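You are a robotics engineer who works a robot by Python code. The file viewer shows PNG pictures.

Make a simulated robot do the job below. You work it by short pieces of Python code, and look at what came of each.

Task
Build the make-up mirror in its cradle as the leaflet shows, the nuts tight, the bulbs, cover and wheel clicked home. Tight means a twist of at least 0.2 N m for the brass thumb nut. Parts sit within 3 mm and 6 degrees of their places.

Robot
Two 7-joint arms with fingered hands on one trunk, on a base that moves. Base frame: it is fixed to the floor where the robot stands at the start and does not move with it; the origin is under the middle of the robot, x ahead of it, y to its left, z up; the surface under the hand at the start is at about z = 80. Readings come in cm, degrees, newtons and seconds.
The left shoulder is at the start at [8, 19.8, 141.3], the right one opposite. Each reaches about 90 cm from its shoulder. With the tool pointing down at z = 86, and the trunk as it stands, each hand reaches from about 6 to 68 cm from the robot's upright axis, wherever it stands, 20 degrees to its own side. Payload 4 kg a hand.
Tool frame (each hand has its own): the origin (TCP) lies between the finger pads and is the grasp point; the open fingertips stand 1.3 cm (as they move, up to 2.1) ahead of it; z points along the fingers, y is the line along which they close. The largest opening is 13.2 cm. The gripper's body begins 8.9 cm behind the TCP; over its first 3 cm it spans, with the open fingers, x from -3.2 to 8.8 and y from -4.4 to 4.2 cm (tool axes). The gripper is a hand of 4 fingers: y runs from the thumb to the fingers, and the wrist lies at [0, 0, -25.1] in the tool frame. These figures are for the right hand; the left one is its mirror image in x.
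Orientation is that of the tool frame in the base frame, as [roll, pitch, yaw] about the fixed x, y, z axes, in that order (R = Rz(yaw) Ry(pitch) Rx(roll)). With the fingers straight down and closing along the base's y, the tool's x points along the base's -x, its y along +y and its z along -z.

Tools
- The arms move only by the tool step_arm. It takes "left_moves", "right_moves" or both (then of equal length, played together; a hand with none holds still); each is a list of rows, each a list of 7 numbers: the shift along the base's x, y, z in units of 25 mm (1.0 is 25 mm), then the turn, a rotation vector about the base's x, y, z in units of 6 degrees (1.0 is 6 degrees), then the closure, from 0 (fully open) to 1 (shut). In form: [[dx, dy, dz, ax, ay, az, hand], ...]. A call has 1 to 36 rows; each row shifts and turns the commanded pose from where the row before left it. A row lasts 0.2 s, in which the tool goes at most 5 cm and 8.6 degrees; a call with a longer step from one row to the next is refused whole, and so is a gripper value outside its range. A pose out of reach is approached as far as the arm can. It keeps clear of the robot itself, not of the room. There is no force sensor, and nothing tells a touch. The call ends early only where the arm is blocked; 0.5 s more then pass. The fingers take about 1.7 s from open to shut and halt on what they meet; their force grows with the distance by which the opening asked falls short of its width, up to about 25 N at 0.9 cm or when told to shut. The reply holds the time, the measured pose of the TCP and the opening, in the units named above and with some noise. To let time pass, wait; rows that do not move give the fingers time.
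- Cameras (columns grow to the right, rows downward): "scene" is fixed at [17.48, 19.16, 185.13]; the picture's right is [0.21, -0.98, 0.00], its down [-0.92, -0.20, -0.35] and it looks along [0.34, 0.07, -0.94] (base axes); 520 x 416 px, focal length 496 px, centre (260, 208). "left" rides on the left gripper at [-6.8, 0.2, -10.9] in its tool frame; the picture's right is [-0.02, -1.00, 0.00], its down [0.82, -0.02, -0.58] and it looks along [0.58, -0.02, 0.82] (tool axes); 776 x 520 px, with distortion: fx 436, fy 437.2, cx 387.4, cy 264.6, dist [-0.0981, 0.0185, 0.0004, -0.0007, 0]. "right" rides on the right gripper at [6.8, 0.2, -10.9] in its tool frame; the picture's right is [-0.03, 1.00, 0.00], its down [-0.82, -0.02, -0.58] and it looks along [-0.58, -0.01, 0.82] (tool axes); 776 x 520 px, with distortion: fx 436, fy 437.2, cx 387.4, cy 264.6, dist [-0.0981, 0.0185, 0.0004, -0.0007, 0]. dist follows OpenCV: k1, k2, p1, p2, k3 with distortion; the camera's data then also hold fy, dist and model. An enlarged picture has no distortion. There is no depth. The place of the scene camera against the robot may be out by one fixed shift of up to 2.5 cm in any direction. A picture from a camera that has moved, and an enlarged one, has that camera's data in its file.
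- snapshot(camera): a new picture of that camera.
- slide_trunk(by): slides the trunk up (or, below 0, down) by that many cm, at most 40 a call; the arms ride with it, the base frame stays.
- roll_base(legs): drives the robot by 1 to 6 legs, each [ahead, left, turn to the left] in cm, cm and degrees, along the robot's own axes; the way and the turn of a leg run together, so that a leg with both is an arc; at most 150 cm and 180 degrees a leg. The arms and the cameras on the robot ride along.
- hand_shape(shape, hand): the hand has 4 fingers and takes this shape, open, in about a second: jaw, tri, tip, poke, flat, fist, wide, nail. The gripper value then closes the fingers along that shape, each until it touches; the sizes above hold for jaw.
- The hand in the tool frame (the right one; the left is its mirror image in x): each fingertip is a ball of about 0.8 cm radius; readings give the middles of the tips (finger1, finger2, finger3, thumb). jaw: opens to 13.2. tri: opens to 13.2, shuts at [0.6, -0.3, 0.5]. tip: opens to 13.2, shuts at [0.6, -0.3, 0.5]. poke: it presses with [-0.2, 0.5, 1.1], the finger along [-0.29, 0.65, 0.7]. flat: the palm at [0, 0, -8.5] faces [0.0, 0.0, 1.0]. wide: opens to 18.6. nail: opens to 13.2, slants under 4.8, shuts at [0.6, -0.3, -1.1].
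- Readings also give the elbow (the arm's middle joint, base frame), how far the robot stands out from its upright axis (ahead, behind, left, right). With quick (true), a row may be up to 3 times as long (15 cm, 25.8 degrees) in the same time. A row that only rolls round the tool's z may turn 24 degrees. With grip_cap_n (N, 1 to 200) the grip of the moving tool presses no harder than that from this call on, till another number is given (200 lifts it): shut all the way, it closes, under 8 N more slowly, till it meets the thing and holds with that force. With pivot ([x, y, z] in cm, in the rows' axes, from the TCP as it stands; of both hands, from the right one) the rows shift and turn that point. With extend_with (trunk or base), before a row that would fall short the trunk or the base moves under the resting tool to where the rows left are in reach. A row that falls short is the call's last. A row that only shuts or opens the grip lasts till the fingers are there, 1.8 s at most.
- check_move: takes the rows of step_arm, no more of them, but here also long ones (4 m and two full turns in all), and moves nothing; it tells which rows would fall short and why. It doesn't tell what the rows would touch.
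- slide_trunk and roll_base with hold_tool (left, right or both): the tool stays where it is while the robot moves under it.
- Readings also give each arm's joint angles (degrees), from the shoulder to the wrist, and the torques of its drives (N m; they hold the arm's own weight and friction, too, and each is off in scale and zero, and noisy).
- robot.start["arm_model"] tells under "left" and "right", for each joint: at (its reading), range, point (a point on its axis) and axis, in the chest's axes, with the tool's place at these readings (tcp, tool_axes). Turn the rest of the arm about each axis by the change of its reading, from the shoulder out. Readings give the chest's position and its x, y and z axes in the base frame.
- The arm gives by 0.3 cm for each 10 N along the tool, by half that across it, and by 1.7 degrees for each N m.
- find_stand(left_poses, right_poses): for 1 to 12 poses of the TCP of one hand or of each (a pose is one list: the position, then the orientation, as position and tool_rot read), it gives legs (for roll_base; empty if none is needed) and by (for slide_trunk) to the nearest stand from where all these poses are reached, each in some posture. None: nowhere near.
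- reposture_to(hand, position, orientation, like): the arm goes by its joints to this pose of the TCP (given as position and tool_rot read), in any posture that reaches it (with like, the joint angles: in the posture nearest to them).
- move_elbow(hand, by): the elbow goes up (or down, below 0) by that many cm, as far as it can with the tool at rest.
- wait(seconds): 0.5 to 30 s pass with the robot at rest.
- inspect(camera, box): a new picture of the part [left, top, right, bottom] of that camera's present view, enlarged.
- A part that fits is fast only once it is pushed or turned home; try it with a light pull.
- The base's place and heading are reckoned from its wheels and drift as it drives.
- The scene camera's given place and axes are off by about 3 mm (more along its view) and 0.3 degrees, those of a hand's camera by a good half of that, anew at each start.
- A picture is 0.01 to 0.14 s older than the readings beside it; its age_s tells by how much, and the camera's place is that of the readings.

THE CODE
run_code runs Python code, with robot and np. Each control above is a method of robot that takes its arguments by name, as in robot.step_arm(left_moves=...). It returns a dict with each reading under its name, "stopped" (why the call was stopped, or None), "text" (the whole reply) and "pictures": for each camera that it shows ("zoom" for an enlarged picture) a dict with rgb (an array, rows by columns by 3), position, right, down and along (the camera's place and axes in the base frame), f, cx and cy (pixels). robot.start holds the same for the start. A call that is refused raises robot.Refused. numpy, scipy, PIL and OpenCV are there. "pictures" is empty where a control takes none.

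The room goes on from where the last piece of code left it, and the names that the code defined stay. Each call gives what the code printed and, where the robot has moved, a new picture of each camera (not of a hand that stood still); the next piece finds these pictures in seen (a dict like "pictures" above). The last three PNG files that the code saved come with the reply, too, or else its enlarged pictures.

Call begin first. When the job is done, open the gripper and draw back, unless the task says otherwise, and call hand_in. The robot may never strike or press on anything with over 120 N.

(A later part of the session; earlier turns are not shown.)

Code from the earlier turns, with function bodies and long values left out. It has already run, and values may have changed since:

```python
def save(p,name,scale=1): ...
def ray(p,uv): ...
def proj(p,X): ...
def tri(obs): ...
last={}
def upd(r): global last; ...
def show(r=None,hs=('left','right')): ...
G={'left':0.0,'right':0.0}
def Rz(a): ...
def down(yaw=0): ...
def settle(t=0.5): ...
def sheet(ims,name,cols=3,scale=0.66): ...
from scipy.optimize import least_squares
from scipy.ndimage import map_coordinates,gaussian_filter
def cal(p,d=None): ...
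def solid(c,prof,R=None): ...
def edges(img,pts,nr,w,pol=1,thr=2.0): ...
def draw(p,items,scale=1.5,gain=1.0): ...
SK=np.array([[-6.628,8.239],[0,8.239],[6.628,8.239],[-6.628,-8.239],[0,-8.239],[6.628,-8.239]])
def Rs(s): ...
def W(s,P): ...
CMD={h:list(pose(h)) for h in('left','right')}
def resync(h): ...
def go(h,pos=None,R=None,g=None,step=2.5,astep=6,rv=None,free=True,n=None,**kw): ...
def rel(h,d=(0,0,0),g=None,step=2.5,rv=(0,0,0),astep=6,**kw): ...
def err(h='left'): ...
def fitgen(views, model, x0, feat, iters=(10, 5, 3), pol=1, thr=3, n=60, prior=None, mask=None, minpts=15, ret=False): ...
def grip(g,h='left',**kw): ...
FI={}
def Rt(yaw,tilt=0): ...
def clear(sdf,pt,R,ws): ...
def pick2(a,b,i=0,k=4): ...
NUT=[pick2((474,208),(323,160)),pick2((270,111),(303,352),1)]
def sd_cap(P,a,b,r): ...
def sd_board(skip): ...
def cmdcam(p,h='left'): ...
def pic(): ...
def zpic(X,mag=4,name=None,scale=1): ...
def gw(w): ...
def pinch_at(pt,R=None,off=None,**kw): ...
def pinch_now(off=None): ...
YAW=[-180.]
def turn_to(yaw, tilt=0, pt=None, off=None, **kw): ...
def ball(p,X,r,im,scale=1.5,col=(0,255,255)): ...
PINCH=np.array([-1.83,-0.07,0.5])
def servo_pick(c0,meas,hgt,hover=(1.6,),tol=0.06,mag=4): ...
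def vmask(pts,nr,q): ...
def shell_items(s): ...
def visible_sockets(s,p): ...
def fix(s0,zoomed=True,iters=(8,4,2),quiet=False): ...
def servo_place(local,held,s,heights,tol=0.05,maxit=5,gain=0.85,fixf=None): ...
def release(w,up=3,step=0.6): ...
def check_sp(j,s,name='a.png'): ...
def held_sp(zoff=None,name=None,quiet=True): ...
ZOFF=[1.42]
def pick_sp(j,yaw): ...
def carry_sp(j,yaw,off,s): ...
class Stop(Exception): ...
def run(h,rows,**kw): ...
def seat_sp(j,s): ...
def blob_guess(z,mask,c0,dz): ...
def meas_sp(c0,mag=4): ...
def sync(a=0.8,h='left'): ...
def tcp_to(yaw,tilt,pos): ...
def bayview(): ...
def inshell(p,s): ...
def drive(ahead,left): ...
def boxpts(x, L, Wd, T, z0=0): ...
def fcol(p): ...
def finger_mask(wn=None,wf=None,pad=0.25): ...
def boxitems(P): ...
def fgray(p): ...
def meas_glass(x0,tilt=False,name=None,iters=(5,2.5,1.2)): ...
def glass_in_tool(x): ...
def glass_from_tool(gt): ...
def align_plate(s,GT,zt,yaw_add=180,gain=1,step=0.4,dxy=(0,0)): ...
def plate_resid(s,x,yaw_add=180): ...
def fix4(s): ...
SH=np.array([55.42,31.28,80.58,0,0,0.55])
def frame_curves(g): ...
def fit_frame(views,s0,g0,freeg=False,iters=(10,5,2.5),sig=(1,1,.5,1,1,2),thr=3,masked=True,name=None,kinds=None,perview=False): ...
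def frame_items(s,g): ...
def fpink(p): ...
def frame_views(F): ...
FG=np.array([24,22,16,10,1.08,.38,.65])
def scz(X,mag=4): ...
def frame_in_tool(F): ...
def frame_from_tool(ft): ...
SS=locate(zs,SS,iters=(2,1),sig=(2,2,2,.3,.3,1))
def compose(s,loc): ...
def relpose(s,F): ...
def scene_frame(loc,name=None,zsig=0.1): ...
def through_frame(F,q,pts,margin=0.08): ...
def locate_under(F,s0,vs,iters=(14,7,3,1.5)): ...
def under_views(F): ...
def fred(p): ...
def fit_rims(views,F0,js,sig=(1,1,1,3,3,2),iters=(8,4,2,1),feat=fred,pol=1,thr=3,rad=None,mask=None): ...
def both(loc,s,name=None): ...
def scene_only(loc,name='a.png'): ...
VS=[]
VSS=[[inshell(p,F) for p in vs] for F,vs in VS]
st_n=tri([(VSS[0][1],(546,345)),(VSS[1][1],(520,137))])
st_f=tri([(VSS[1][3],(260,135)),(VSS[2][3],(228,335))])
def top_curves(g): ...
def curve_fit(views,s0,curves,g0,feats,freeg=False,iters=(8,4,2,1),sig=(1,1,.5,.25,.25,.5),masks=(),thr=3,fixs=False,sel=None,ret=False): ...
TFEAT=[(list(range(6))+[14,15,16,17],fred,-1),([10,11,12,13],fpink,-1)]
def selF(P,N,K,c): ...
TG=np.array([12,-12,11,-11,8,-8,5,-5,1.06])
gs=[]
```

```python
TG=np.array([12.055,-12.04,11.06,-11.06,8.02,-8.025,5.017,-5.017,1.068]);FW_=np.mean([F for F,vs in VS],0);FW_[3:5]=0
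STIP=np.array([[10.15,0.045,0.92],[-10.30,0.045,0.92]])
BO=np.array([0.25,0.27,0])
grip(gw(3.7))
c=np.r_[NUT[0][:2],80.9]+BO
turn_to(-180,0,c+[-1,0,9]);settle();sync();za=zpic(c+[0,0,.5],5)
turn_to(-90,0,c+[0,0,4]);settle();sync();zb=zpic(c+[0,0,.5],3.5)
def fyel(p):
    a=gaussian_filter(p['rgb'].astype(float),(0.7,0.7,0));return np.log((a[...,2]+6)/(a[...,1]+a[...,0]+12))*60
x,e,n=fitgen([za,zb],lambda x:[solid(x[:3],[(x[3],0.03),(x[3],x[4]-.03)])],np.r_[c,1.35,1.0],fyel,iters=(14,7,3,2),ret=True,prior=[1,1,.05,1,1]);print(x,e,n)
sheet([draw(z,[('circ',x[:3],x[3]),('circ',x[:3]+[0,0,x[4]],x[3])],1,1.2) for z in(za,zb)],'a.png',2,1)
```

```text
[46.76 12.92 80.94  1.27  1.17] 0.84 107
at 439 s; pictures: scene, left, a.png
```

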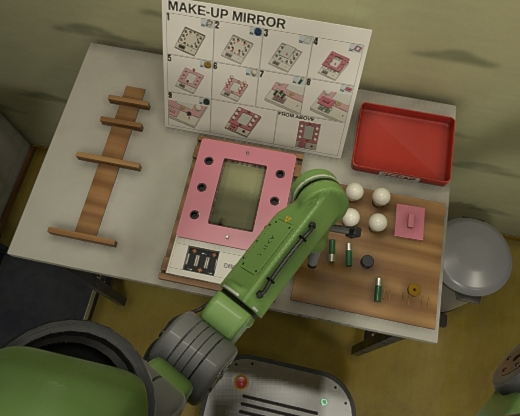

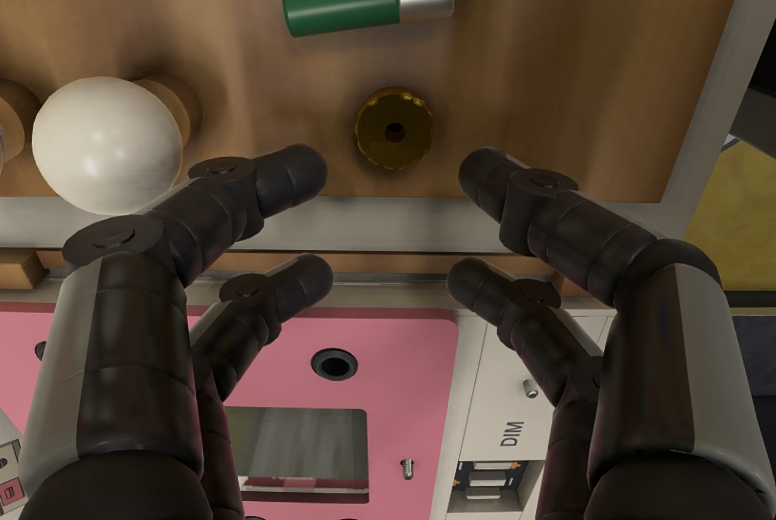

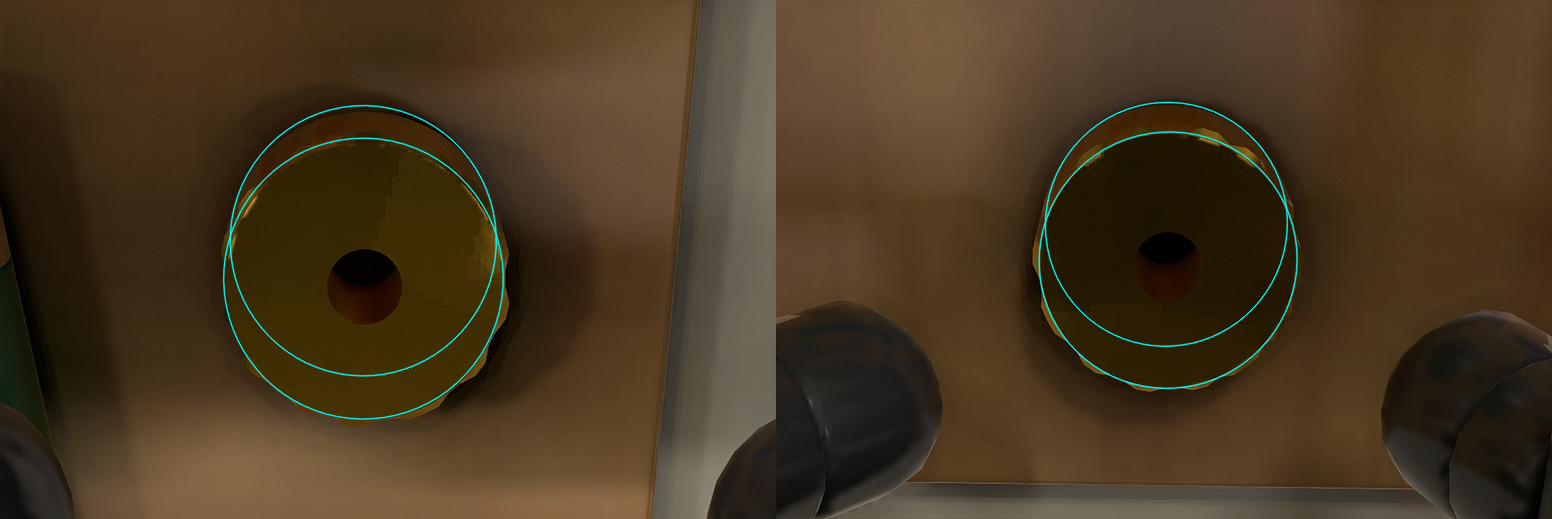

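```python
NH=1.0;NR=0.335
def fcol2(p):
    return np.log(gaussian_filter(p['rgb'].astype(float),(1.0,1.0,0))+8)*40
def nut_hole(z,c0,iters=(14,7,3,1.5),R=None):
    x,e,n=fitgen([z],lambda x:[solid([x[0],x[1],c0[2]],[(x[2],NH)],R)],[c0[0],c0[1],NR],fcol2,iters=iters,ret=True,prior=[1,1,.01],thr=1.0,n=60)
    return np.array([x[0],x[1],c0[2]]),x[2],e,n
def meas_nut(c0,mag=4,name=None):
    z=zpic(np.array(c0)+[0,0,.6],mag)
    c,r,e,n=nut_hole(z,c0,iters=(9,5,3,1.5))
    if name: save(draw(z,[('circ',c+[0,0,NH],r),('circ',c,r),('circ',c+[0,0,NH],1.3),('circ',c,1.3)],0.8,1.6),name)
    return c,(e,round(r,3)),n,z
c=np.array([46.76,12.92,80.92])
c,e,n,z=meas_nut(c,4);print(c,e,n)
pinch_at(c+[0,0,2.2],step=0.8);settle();sync(.5);c,e,n,z=meas_nut(c,4);print(c,e,n,err())
for it in range(3):
    pinch_at(c+[0,0,0.8],step=0.4);settle();c,e,n,z=meas_nut(c,4,'a.png');d=(c+[0,0,.8]-pinch_now())@CMD['left'][1];print(c,e,n,d,err())
    if abs(d[0])<0.06 and abs(d[1])<0.12: break
```

```text
[46.75 13.   80.92] (0.15, np.float64(0.344)) 59
[46.78 13.   80.92] (0.23, np.float64(0.343)) 60 (array([-0.03, -0.08,  0.07]), array([0., 0., 0.]))
[46.85 13.   80.92] (0.19, np.float64(0.347)) 58 [-0.    0.07 -0.  ] (array([-0.13, -0.01, -0.05]), array([-0.1, -0.2,  0.1]))
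at 442 s; pictures: scene, left, a.png
```

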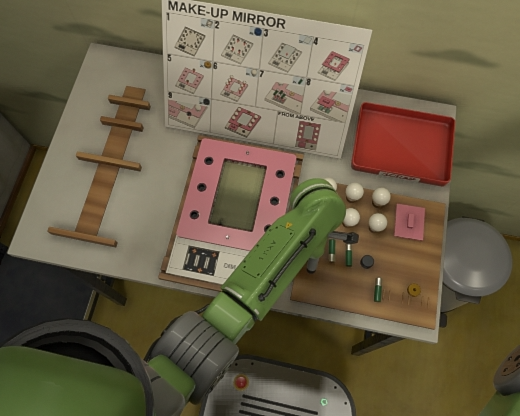

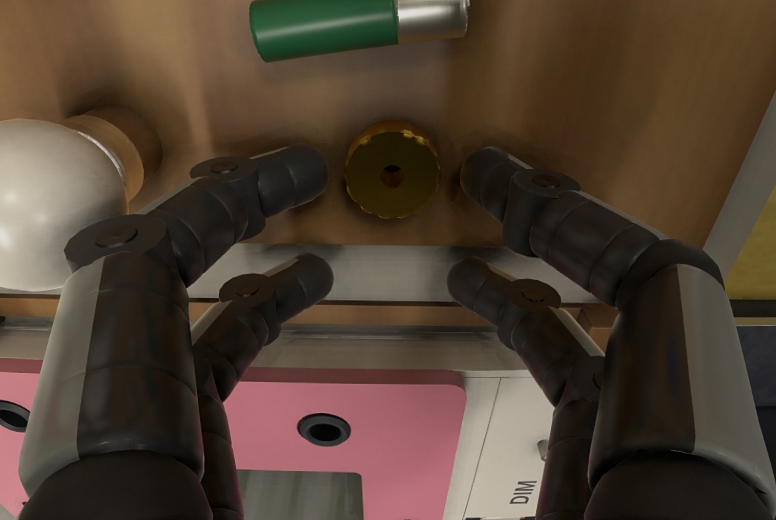

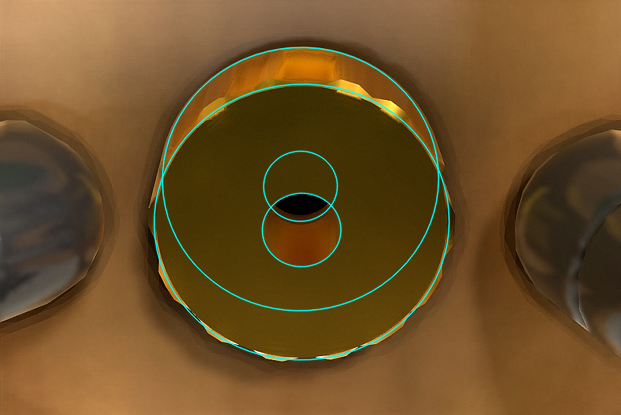

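```python
NR=0.345
ZOFF[0]=0.5+pinch_now()[2]-c[2]+0.03
grip(1.0,grip_cap_n=10);settle(0.7);print(last['left_grip_width'],last['left_fingertips'])
rel('left',[0,0,2.5],step=0.6);settle()
def held_nut(name=None,quiet=True):
    P,R=CMD['left'];c0=P+R@np.array([PINCH[0],0,ZOFF[0]])
    c,e,n,z=meas_nut(c0,5,name);off=(c-P)@R
    if not quiet or n<40 or e[0]>0.6: print('held',off,e,n)
    return off
OFFP=held_nut('a.png',False)
P=pinch_now();pinch_at([P[0],P[1],91])
def fixF(F,quiet=False,pts=None,iters=(10,5,2.5)):
    p=pic()
    F1,g,e,n,ks=curve_fit([p],F,top_curves,TG,TFEAT,masks=[finger_mask(),held_mask],sel=selF,iters=iters)
    vs=[p]+[zpic(c,2.5) for c in (pts(F1) if pts else zoom_pts())]
    F2,g,e,n,ks=curve_fit(vs,np.r_[F1[:3],F[3:]*.5+F1[3:]*.5],top_curves,TG,TFEAT,masks=[finger_mask(),held_mask],sel=selF,iters=(2.5,1.2))
    if not quiet or e>0.35: print('frame',F2,e,n,ks)
    return F2,p
HELD_R=[1.9]
def held_mask(pts,nr,q):
    if HELD_R[0]<=0: return np.ones(len(pts),bool)
    c=q['cmd'][0]+q['cmd'][1]@(PINCH+HELD_C)-q['position'];D=np.array([ray(q,u)[1] for u in pts]);t=D@c
    return np.sqrt(np.maximum(c@c-t*t,0))>HELD_R[0]
HELD_C=np.array([0,0,0.3])
def zoom_pts():
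    p=cmdcam(dict(FI['jaw',0.87]));return [ray(p,uv)[0]+12*ray(p,uv)[1] for uv in[(170,90),(600,90),(388,410)]]
tg=W(FW_,STIP[1])
turn_to(30,0,tg+[0,0,6],OFFP);pinch_at(tg+[0,0,2.2],off=OFFP,step=1);settle();show(hs=['left']);print(err())
Fc,p=fixF(FW_)
save(draw(p,frame_items(Fc,FG)+[('poly',W(Fc,solid(STIP[1],[(.2,0)])),1)],1.3,1.2),'b.png')
```

```text
1.57 [[-1.78, 2.22, 0.52], [1.82, 0.97, 0.57], [1.73, -1.04, 0.61], [-1.79, -1.93, 0.55]]
held [-1.82  0.13  1.33] (0.16, np.float64(0.352)) 58
left [43.78, 30.24, 87.44] [179.7, -0.1, -150.1] w 1.45 q [-1.9, -47.3, 86.7, 53.4, 37.3, -113.7, 159.3]
t 451.7 stopped None
(array([-0.07, -0.2 ,  0.05]), array([ 0.21,  0.24, -0.1 ]))
frame [55.79 31.63 83.02 -0.08 -0.13  0.95] 0.18 288 [3, 4, 11, 13, 15, 17]
at 452 s; pictures: scene, left, a.png, b.png
```

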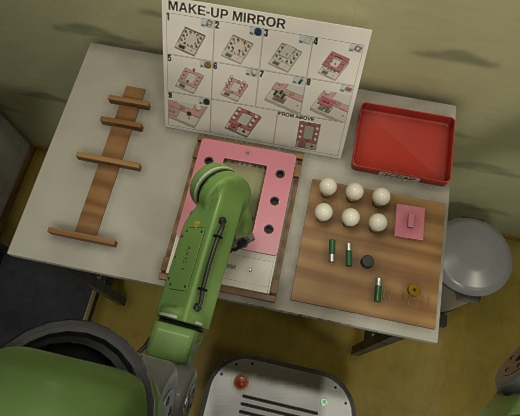

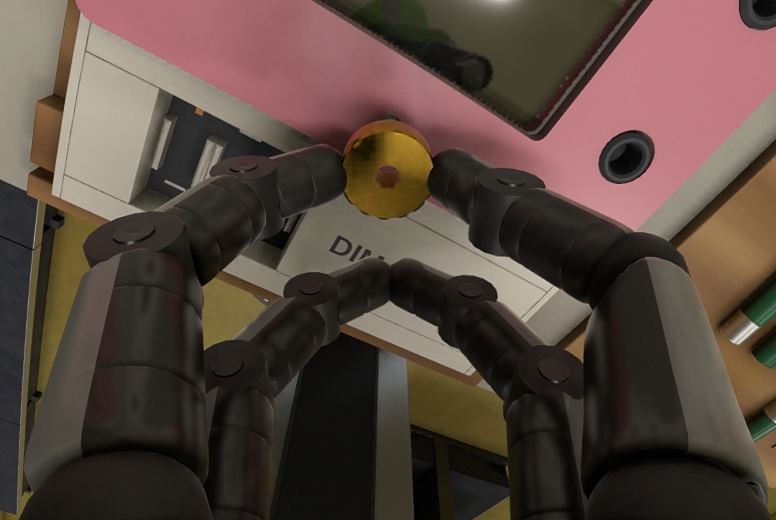

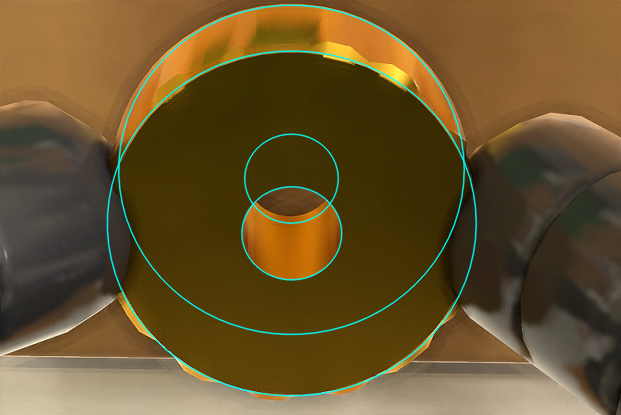

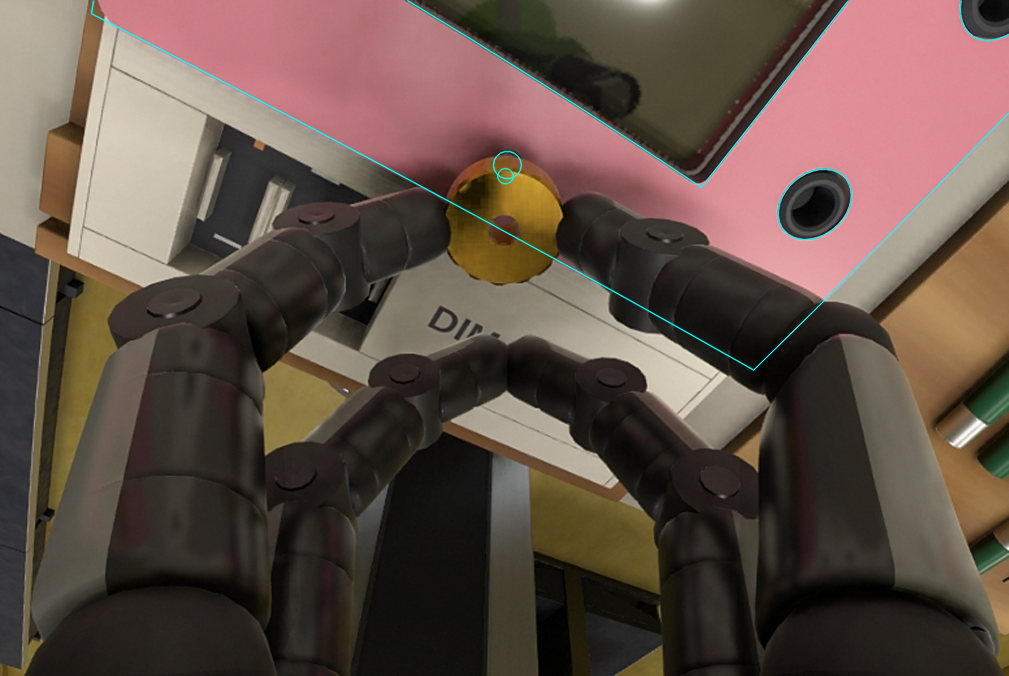

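```python
print(last['left_elbow'],last['chest position'])
r=upd(robot.move_elbow(hand='left',by=-2));show(hs=['left']);print(last['left_elbow'],last['chest position'],err())
settle();Fc,p=fixF(Fc)
def servoF(local,held,F,heights,tol=0.04,maxit=6):
    return servo_place(local,held,F,heights,tol=tol,maxit=maxit,fixf=fixF)
Fc,OFFP=servoF(STIP[1],held_nut,Fc,(1.9,1.12));held_nut('a.png',False);show(hs=['left'])
```

```text
[12.88, 31.58, 114.74] [4.03, 11.59, 136.73]
left [43.77, 30.25, 87.46] [179.7, -0.1, -150.1] w 1.42 q [-1.9, -47.3, 86.3, 56.0, 39.1, -117.0, 161.1]
t 452.4 stopped None
[13.18, 31.41, 113.77] [4.11, 11.79, 135.82] (array([-0.08, -0.19,  0.07]), array([ 0.21,  0.24, -0.1 ]))
frame [55.79 31.63 83.02 -0.08 -0.13  0.95] 0.19 285 [3, 4, 11, 13, 15, 17]
 h 1.9 resid [ 0.   -0.06  0.01]
 h 1.12 resid [-0.09  0.05  0.05]
 h 1.12 resid [ 0.11 -0.01  0.07]
 h 1.12 resid [ 0.04 -0.06  0.02]
 h 1.12 resid [ 0.04 -0.06  0.02]
 h 1.12 resid [-0.06 -0.   -0.03]
 h 1.12 resid [-0.03  0.06 -0.02]
held [-1.79  0.17  1.33] (0.21, np.float64(0.351)) 57
left [43.93, 30.45, 85.45] [179.7, -0.1, -150.1] w 1.45 q [-1.9, -45.0, 83.2, 53.5, 36.5, -112.1, 158.5]
t 460.4 stopped None
at 460 s; pictures: scene, left, a.png
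```

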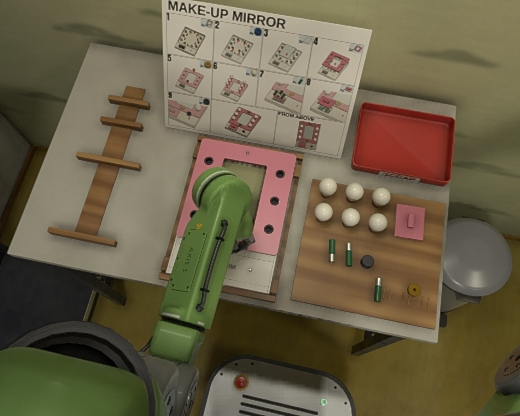

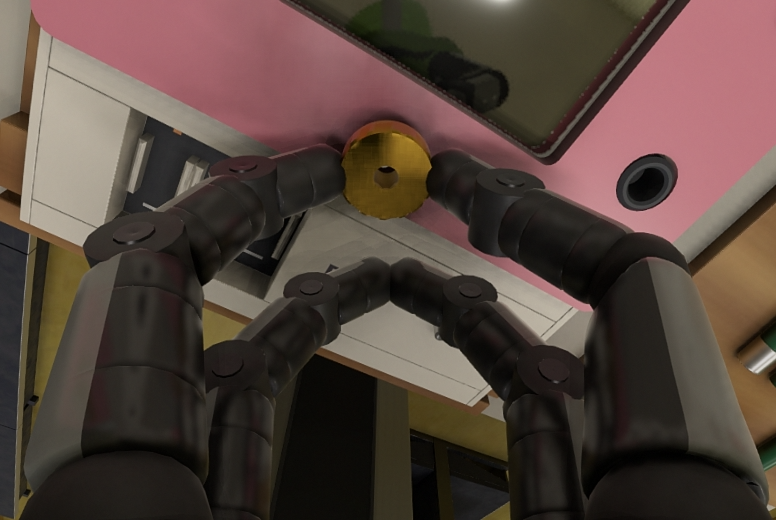

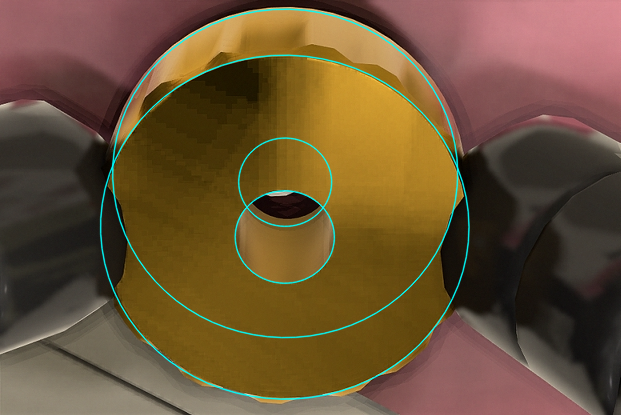

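```python
def nut_state(j,name='a.png'):
    global Fc
    Fc,p=fixF(Fc,quiet=True);off=held_nut(name);loc=(pinch_now(off)-Fc[:3])@Rs(Fc)
    print('nut rel stud',loc-[*STIP[j,:2],0],'off',off,'tq7',last['left_joint torques'][6],'w',last['left_grip_width'],'q',last['left_joint angles'])
    return off,loc
rel('left',[-0.02,0.04,-0.25],step=0.1);settle();nut_state(1,'a.png')
rel('left',[0,0,-0.2],step=0.1);settle();nut_state(1,'b.png');print(last['left_joint torques'])
```

```text
nut rel stud [-0.04 -0.09  0.87] off [-1.79  0.17  1.33] tq7 0.04 w 1.45 q [-2.0, -44.9, 82.8, 53.5, 36.2, -111.6, 158.3]
nut rel stud [-0.15 -0.06  0.59] off [-1.79  0.17  1.33] tq7 0.01 w 1.45 q [-2.0, -44.9, 82.4, 53.6, 35.9, -111.1, 158.0]
[1.31, 4.8, 11.93, 5.2, -0.24, 0.09, 0.01]
at 463 s; pictures: scene, left, a.png, b.png
```

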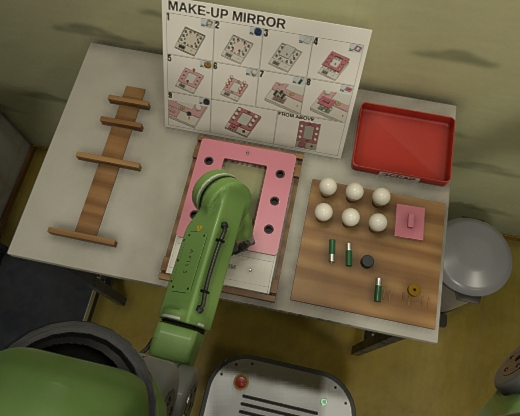

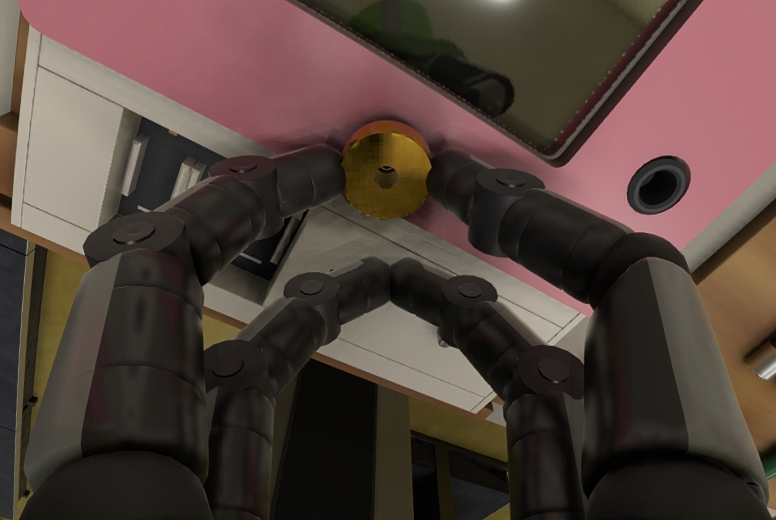

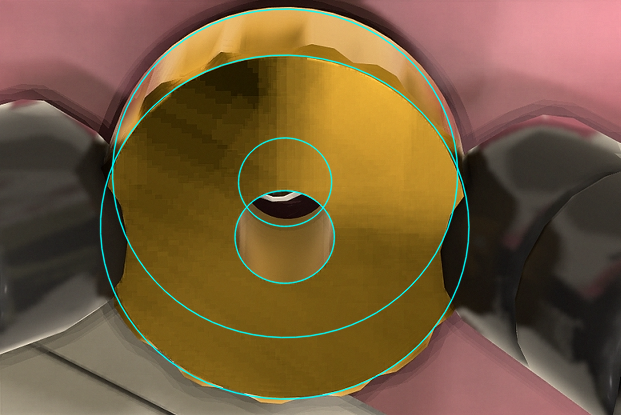

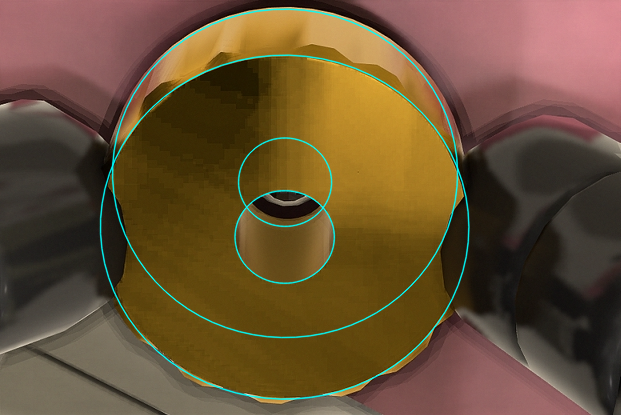

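```python
rel('left',[0.13,0.06,0],step=0.1);settle();off,loc=nut_state(1,'a.png');print(last['left_joint torques'])
z=zpic(pinch_now(off)+[0,0,.7],6);save(draw(z,[('poly',W(Fc,solid(STIP[1],[(.2,0)])),1),('poly',W(Fc,solid(STIP[1],[(.3,-.1)])),1)],1,2),'a.png')
save(draw(scz(W(SS,[-10.25,0,3]),6),[],1.5),'b.png')
```

```text
nut rel stud [-0.04  0.01  0.66] off [-1.79  0.18  1.33] tq7 0.01 w 1.45 q [-1.8, -44.7, 82.5, 53.4, 36.0, -111.2, 158.0]
[1.38, 4.92, 11.94, 5.29, -0.23, 0.08, 0.01]
at 464 s; pictures: scene, a.png, b.png
```

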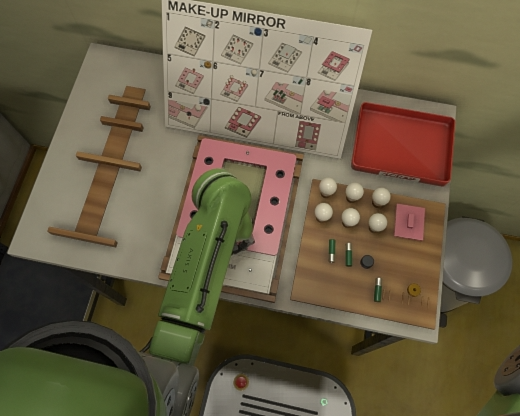

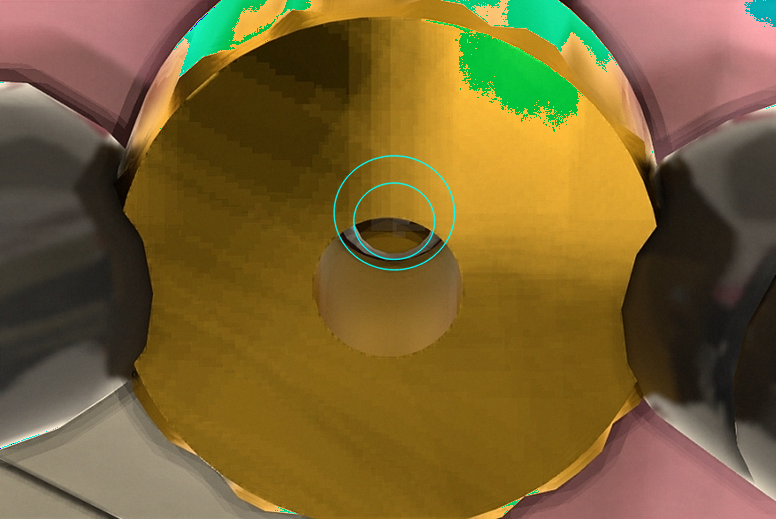

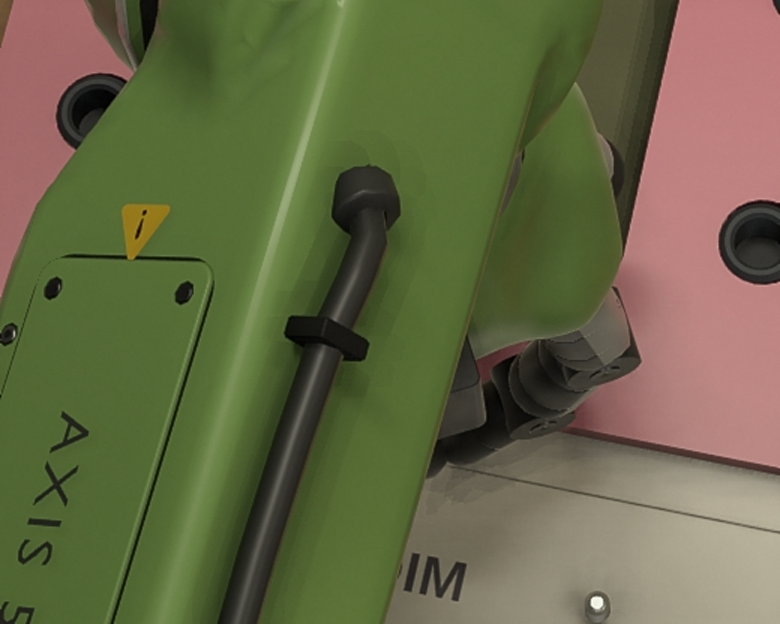

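```python
def draw(p,items,scale=1.5,gain=1.0,_d=draw):
    return _d(p,items,scale,float(gain))
ims=[]
for i in range(3):
    rel('left',[0.02,0,-0.15],step=0.1);settle();off,loc=nut_state(1,None);print(Fc,last['left_joint torques'],last['left_fingertips'][0],last['left_fingertips'][3])
    z=zpic(pinch_now(off)+[0,0,.7],6);ims.append(draw(z,[('poly',W(Fc,solid(STIP[1],[(.2,0)])),1)],0.66,1.3))
    if abs(off[0]+1.79)>0.03: break
sheet(ims,'a.png',3,1)
```

```text
held [-1.81  0.17  1.33] (1.02, np.float64(0.358)) 58
nut rel stud [0.1  0.07 0.54] off [-1.81  0.17  1.33] tq7 -0.02 w 1.45 q [-1.7, -44.3, 82.2, 53.1, 35.9, -111.1, 157.7]
[55.83 31.57 83.09 -0.14 -0.27  0.99] [1.5, 4.86, 12.2, 5.29, -0.38, 0.09, -0.02] [-1.8, 2.03, 0.54] [-1.88, -1.61, 0.34]
held [-1.74  0.02  1.33] (1.69, np.float64(0.342)) 32
nut rel stud [ 0.06 -0.1   0.34] off [-1.74  0.02  1.33] tq7 0.02 w 1.47 q [-1.7, -44.2, 81.9, 53.0, 35.8, -110.7, 157.6]
[55.9  31.58 83.15 -0.15 -0.3   1.  ] [1.56, 5.59, 12.33, 5.32, -0.42, 0.06, 0.02] [-1.81, 1.84, 0.45] [-1.88, -1.61, 0.34]
at 466 s; pictures: scene, left, a.png
```

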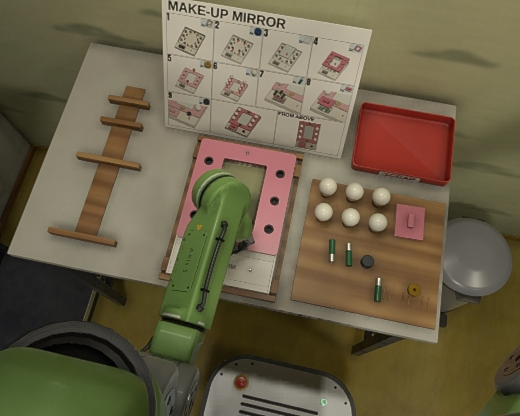

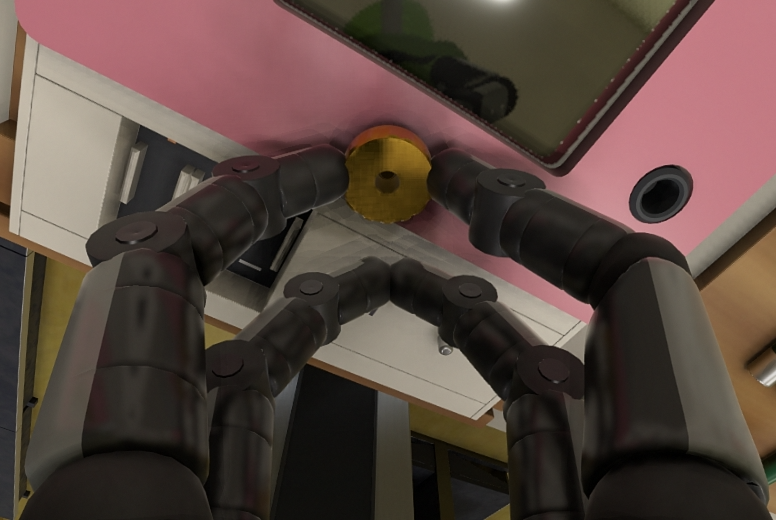

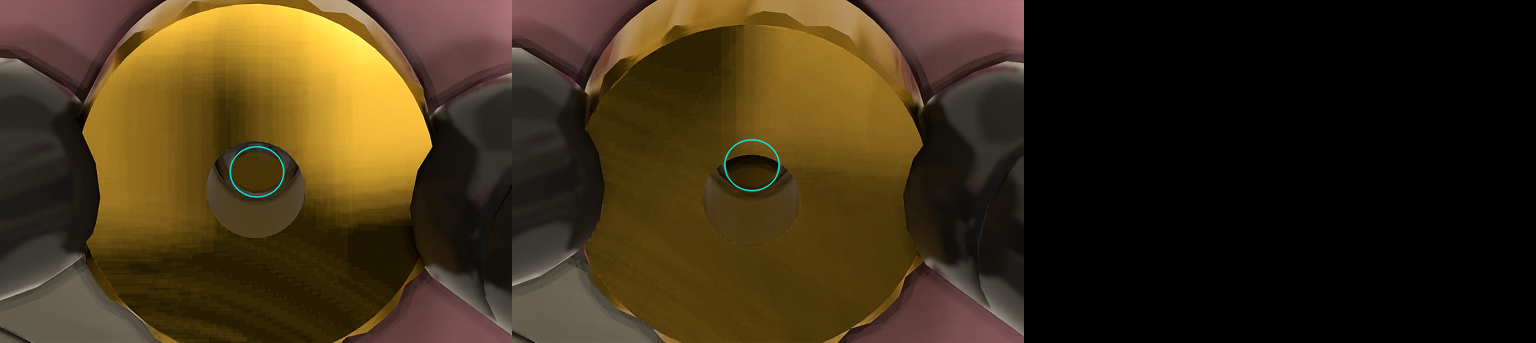

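```python
z=zpic(pinch_now()+[0,0,0],4)
c0=W(Fc,[*STIP[1,:2],0.5])
it=[('poly',W(Fc,solid([*STIP[1,:2],0.5],[pr])),1) for pr in[(1.3,0),(1.3,1.0),(.345,1.0)]]
save(draw(z,it,1.5,1.4),'a.png')
print(last['text'])
```

```text
time_s: 466.5
left_position: [44.0, 30.53, 84.65]
left_tool_rot: [179.7, -0.1, -150.1]
left_grip_width: 1.47
left_shape: jaw
left_fingertips: [[-1.81, 1.84, 0.45], [1.74, 0.55, 0.33], [1.76, -0.58, 0.42], [-1.88, -1.61, 0.34]]
left_joint angles: [-1.7, -44.2, 81.9, 53.0, 35.8, -110.7, 157.6]
left_joint torques: [1.56, 5.59, 12.33, 5.32, -0.42, 0.06, 0.02]
left_elbow: [13.12, 31.04, 113.25]
right_position: [50.7, -33.21, 96.25]
right_tool_rot: [179.9, -0.1, 179.9]
right_grip_width: 13.2
right_shape: jaw
right_fingertips: [[1.67, 7.36, 0.49], [-1.81, 7.4, 0.49], [-1.82, -7.42, 0.5], [1.77, -7.42, 0.52]]
right_joint angles: [32.8, -5.3, 82.6, 23.6, 135.7, 125.9, 12.7]
right_joint torques: [-0.45, 9.94, 11.78, 6.56, -0.08, 0.0, -0.1]
right_elbow: [24.82, -16.54, 119.77]
trunk travel left (down, up): [-77.4, 6.6]
robot x, y, heading: [3.74, 11.7, -0.1]
stands out: [52.5, 27.5, 27.5, 53.1]
chest position: [4.1, 11.64, 136.19]
chest axes: [[1.0, -0.0028, -0.0017], [0.0028, 1.0, 0.0007], [0.0017, -0.0007, 1.0]]
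at 466 s; pictures: a.png
```

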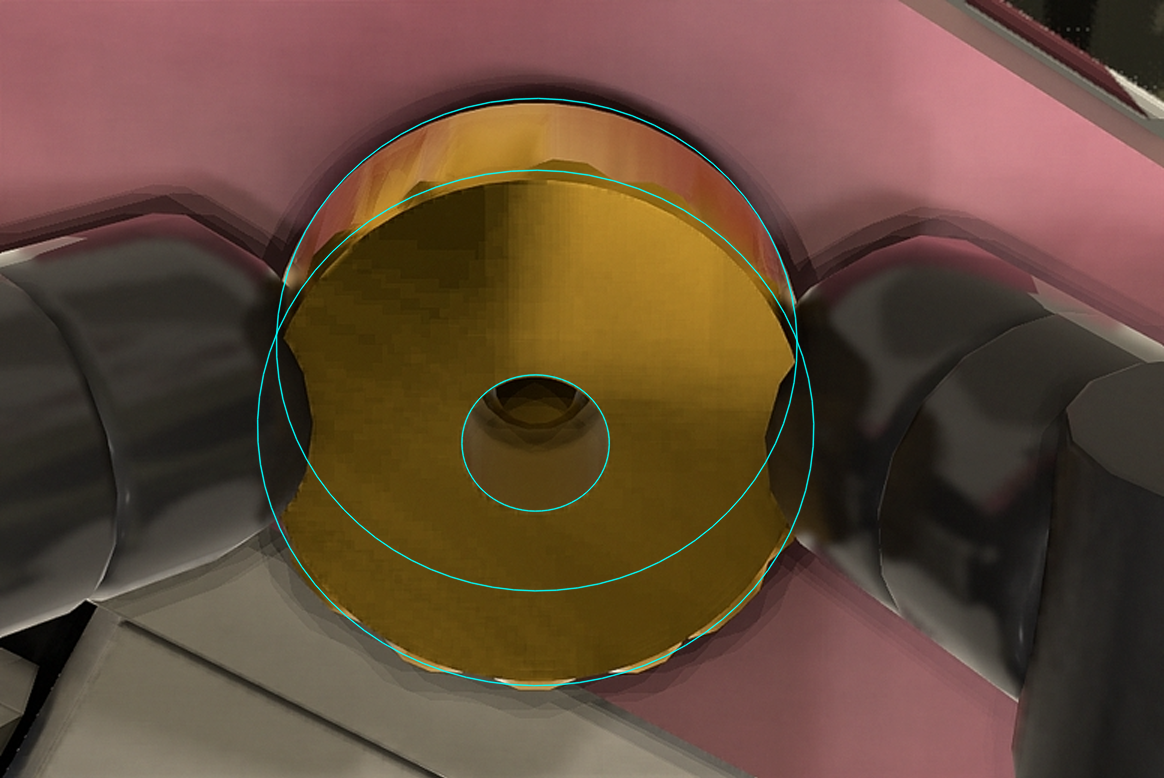

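```python
def spin(ax,deg,dz=0,g=None,rate=8,**kw):
    n=int(np.ceil(abs(deg)/rate));P=CMD['left'][0].copy();rows=[];g=G['left'] if g is None else g
    for i in range(n):
        Pn=np.r_[ax[:2],0]+Rz(deg/n)@(P-np.r_[ax[:2],0])+[0,0,dz/n]
        rows.append(list(map(float,np.r_[(Pn-P)/2.5,0,0,deg/n/6,g])));P=Pn
    r=run('left',rows,**kw);YAW[0]+=deg;return r
def nut_height(j,F,z0,name=None):
    ax=STIP[j,:2];z=zpic(W(F,[*ax,z0+.6]),4)
    x,e,n=fitgen([z],lambda x:[W(F,solid([ax[0]+x[2],ax[1]+x[3],x[0]],[(x[1],NH)]))],[z0,NR,0,0],fcol2,iters=(12,6,3,1.5),ret=True,prior=[1,.005,.003,.003],thr=1.0)
    if name: save(draw(z,[('poly',W(F,solid([*ax,x[0]],[pr])),1) for pr in[(1.3,0),(1.3,1.0),(.345,1.0)]],0.8,1.4),name)
    return round(x[0],3),e,n,z
AX=W(Fc,STIP[1]);print(AX,pinch_now(),nut_height(1,Fc,0.5)[:3])
ims=[]
for k in range(4):
    spin(AX,-70,-0.02);settle();Fc,p=fixF(Fc,quiet=True);h=nut_height(1,Fc,0.5);ims.append(h[3])
    print(YAW[0],'h',h[:3],'axis-pinch',W(Fc,STIP[1])-pinch_now(),last['left_joint torques'],last['left_joint angles'][6])
sheet(ims,'a.png',2,0.7)
```

```text
[45.6  31.45 84.01] [45.78 31.31 84.26] (np.float64(0.53), 0.39, 58)
-40 h (np.float64(0.473), 1.81, 30) axis-pinch [ 0.25 -0.15  0.26] [0.83, 6.75, 12.98, 6.04, 0.12, 0.5, -0.05] 86.2
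-110 h (np.float64(0.529), 1.33, 26) axis-pinch [ 0.35 -0.45  0.11] [0.9, 7.16, 12.83, 5.98, 0.06, 0.43, 0.03] 17.6
-180 h (np.float64(0.685), 0.6, 60) axis-pinch [-0.02 -0.19 -0.25] [1.27, 7.11, 11.76, 5.11, -0.41, -0.07, -0.03] -47.6
-250 h (np.float64(0.49), 1.55, 31) axis-pinch [-0.2  -0.11 -0.21] [1.36, 8.04, 11.61, 5.36, -0.16, 0.24, 0.03] -111.8
at 477 s; pictures: scene, left, a.png
```

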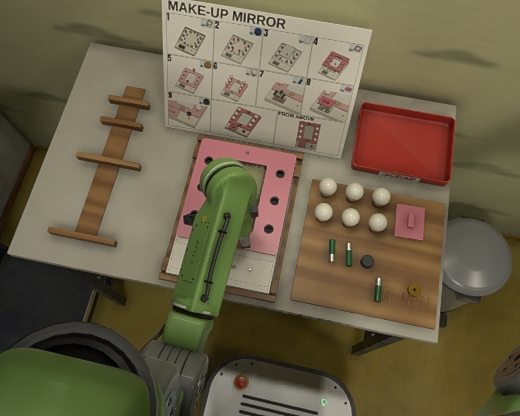

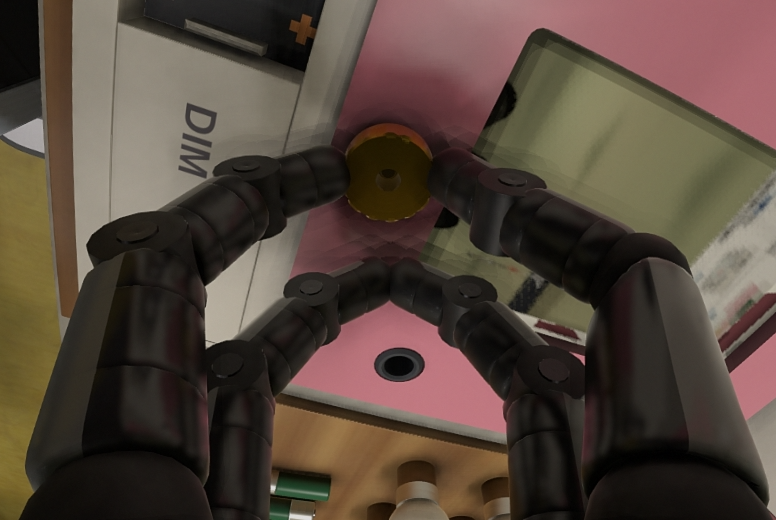

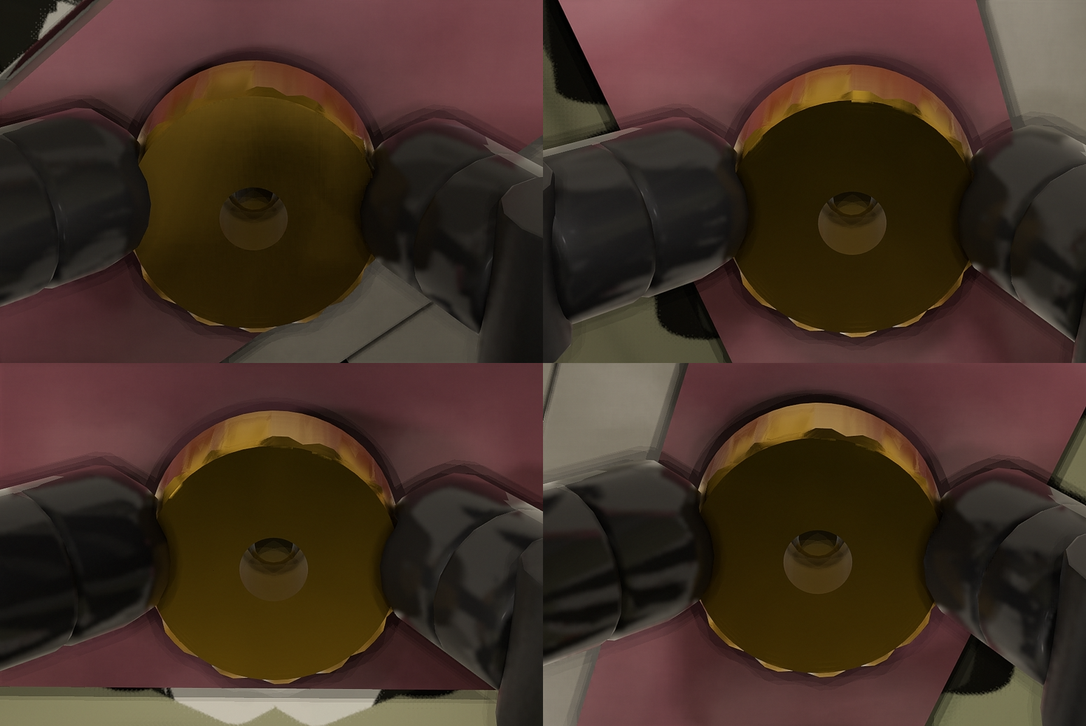

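```python
grip(gw(3.9));settle()
spin(AX,280,0.08);settle()
Fc,p=fixF(np.array([55.9,31.58,83.15,-.15,-.3,1.0]));h=nut_height(1,Fc,0.45,'a.png');print(h[:3],W(Fc,STIP[1])-pinch_now(),err())
```

```text
frame [55.89 31.55 83.02 -0.26 -0.18  1.13] 0.24 209 [3, 11, 13, 15, 17]
(np.float64(0.445), 0.26, 59) [-0.2   0.09 -0.36] (array([-0.11,  0.  , -0.02]), array([ 0.4 ,  0.11, -0.3 ]))
at 487 s; pictures: scene, left, a.png
```

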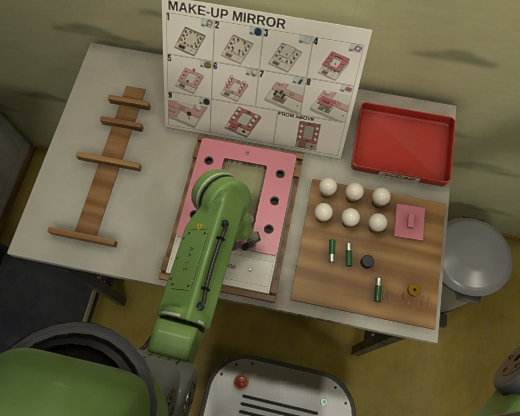

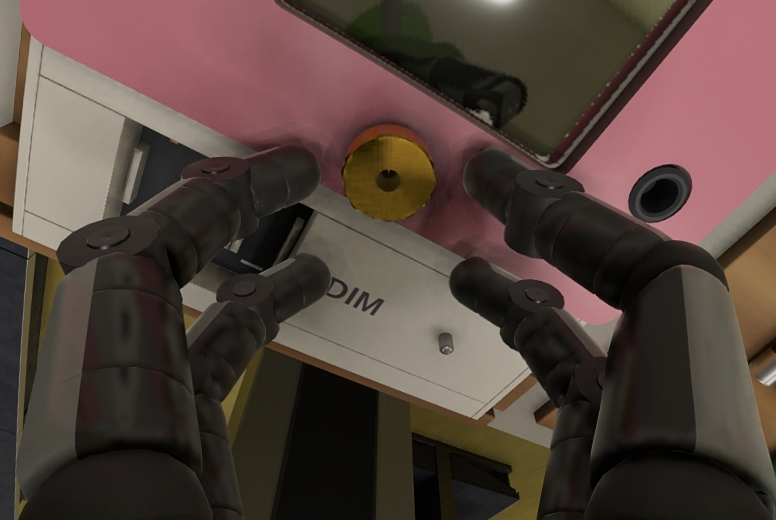

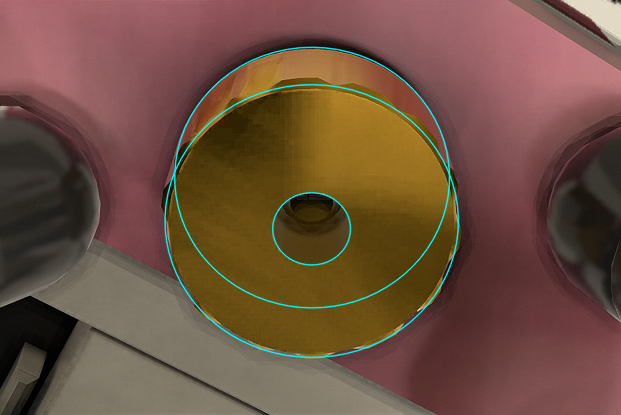

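```python
def stroke(j,hz,deg=280,cap=10,name=None):
    global Fc
    ax=W(Fc,STIP[j]);tg=W(Fc,[*STIP[j,:2],max(hz+0.72,0.8)])
    pinch_at(tg,step=0.2);settle()
    grip(1.0,grip_cap_n=cap);settle(0.5)
    spin(ax,-deg,-deg/3600.);tq=last['left_joint torques'][6];w=last['left_grip_width']
    grip(gw(3.9));spin(ax,deg,0);settle()
    Fc,p=fixF(Fc,quiet=True);h=nut_height(j,Fc,max(0,hz-deg/3600.),name)
    print('h',h[:3],'tq',tq,'w',w,'axis-pinch',W(Fc,STIP[j])-pinch_now(),'q',last['left_joint angles'])
    return float(h[0])
hz=0.445
for k in range(4):
    hz=stroke(1,hz,name='a.png')
    if hz<0.13: break
```

```text
h (np.float64(0.681), 1.73, 29) tq -0.06 w 1.29 axis-pinch [0.05 0.29 0.34] q [-1.5, -49.9, 96.3, 38.7, 32.1, -103.0, 153.5]
h (np.float64(0.652), 1.37, 26) tq -0.14 w 0.96 axis-pinch [-0.02  0.04 -0.5 ] q [-1.2, -50.6, 96.3, 41.1, 32.7, -104.9, 154.3]
h (np.float64(0.23), 0.4, 59) tq -0.28 w 0.73 axis-pinch [-0.03 -0.24 -0.94] q [-1.0, -50.7, 96.3, 41.1, 32.8, -104.9, 153.9]
h (np.float64(0.173), 0.79, 59) tq 0.03 w 1.5 axis-pinch [ 0.01 -0.07  0.09] q [-1.2, -49.9, 96.3, 38.3, 31.9, -102.5, 153.1]
at 568 s; pictures: scene, left, a.png
```

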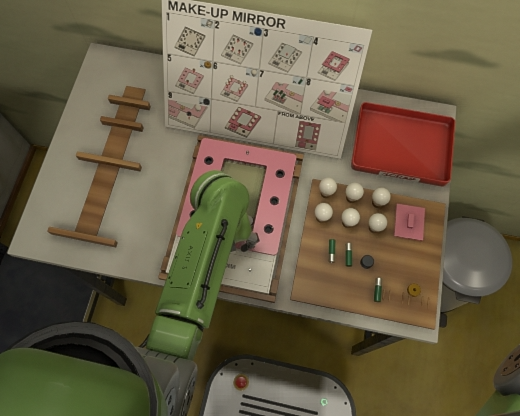

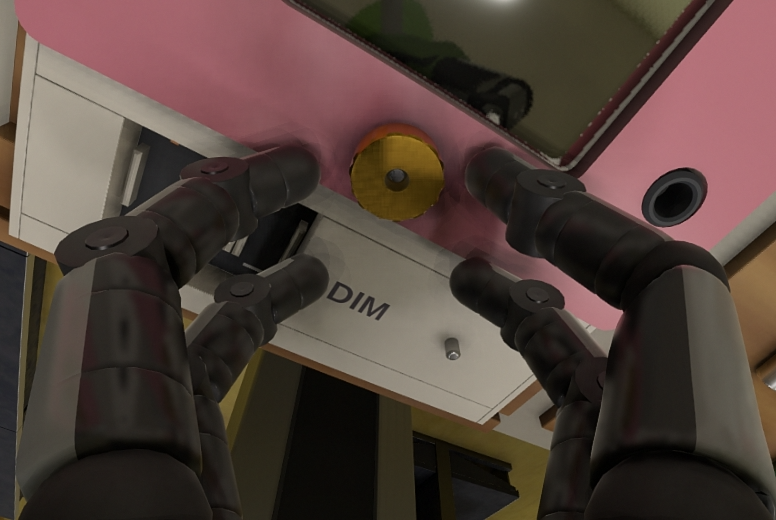

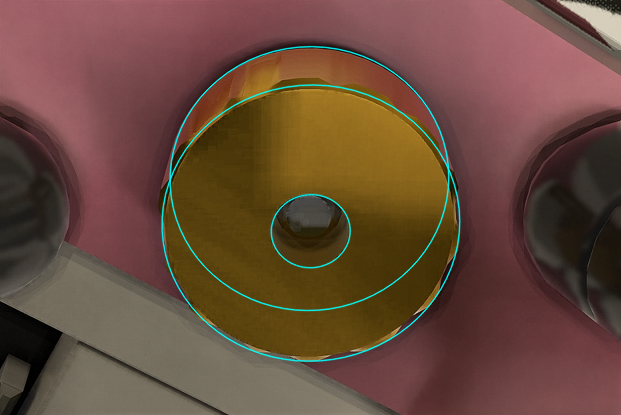

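```python
print(Fc,err(),last['chest position'])
p=pic()
F1,g,e,n,ks=curve_fit([p],Fc,top_curves,TG,TFEAT,masks=[finger_mask(),held_mask],sel=selF,iters=(10,5,2.5));print(F1,e,n,ks)
zs=[zpic(c,2.5) for c in zoom_pts()]
F2,g,e,n,ks=curve_fit([p]+zs,F1,top_curves,TG,TFEAT,masks=[finger_mask(),held_mask],sel=selF,iters=(2.5,1.2));print(F2,e,n,ks)
FG2=np.array([24.1,22.12,16.04,10.03,1.068,.38,.7])
sheet([draw(z,frame_items(F2,FG2),1,1.3) for z in [p]+zs],'a.png',2,1)
```

```text
[55.89 31.56 82.95 -0.07 -0.41  1.01] (array([-0.08,  0.08,  0.18]), array([ 0.25,  0.37, -0.2 ])) [4.06, 11.63, 135.76]
[55.9  31.57 82.94 -0.14 -0.34  1.  ] 0.09 142 [3, 11, 13, 15, 17]
[55.89 31.56 82.95 -0.08 -0.45  1.02] 0.23 210 [3, 11, 13, 15, 17]
code17:29: RuntimeWarning: invalid value encountered in cast
  cv2.polylines(im,[np.round(P(np.array(it[1]))*16).astype(np.int32)],bool(it[2]),col,1,cv2.LINE_AA,4)
at 568 s; pictures: a.png
```

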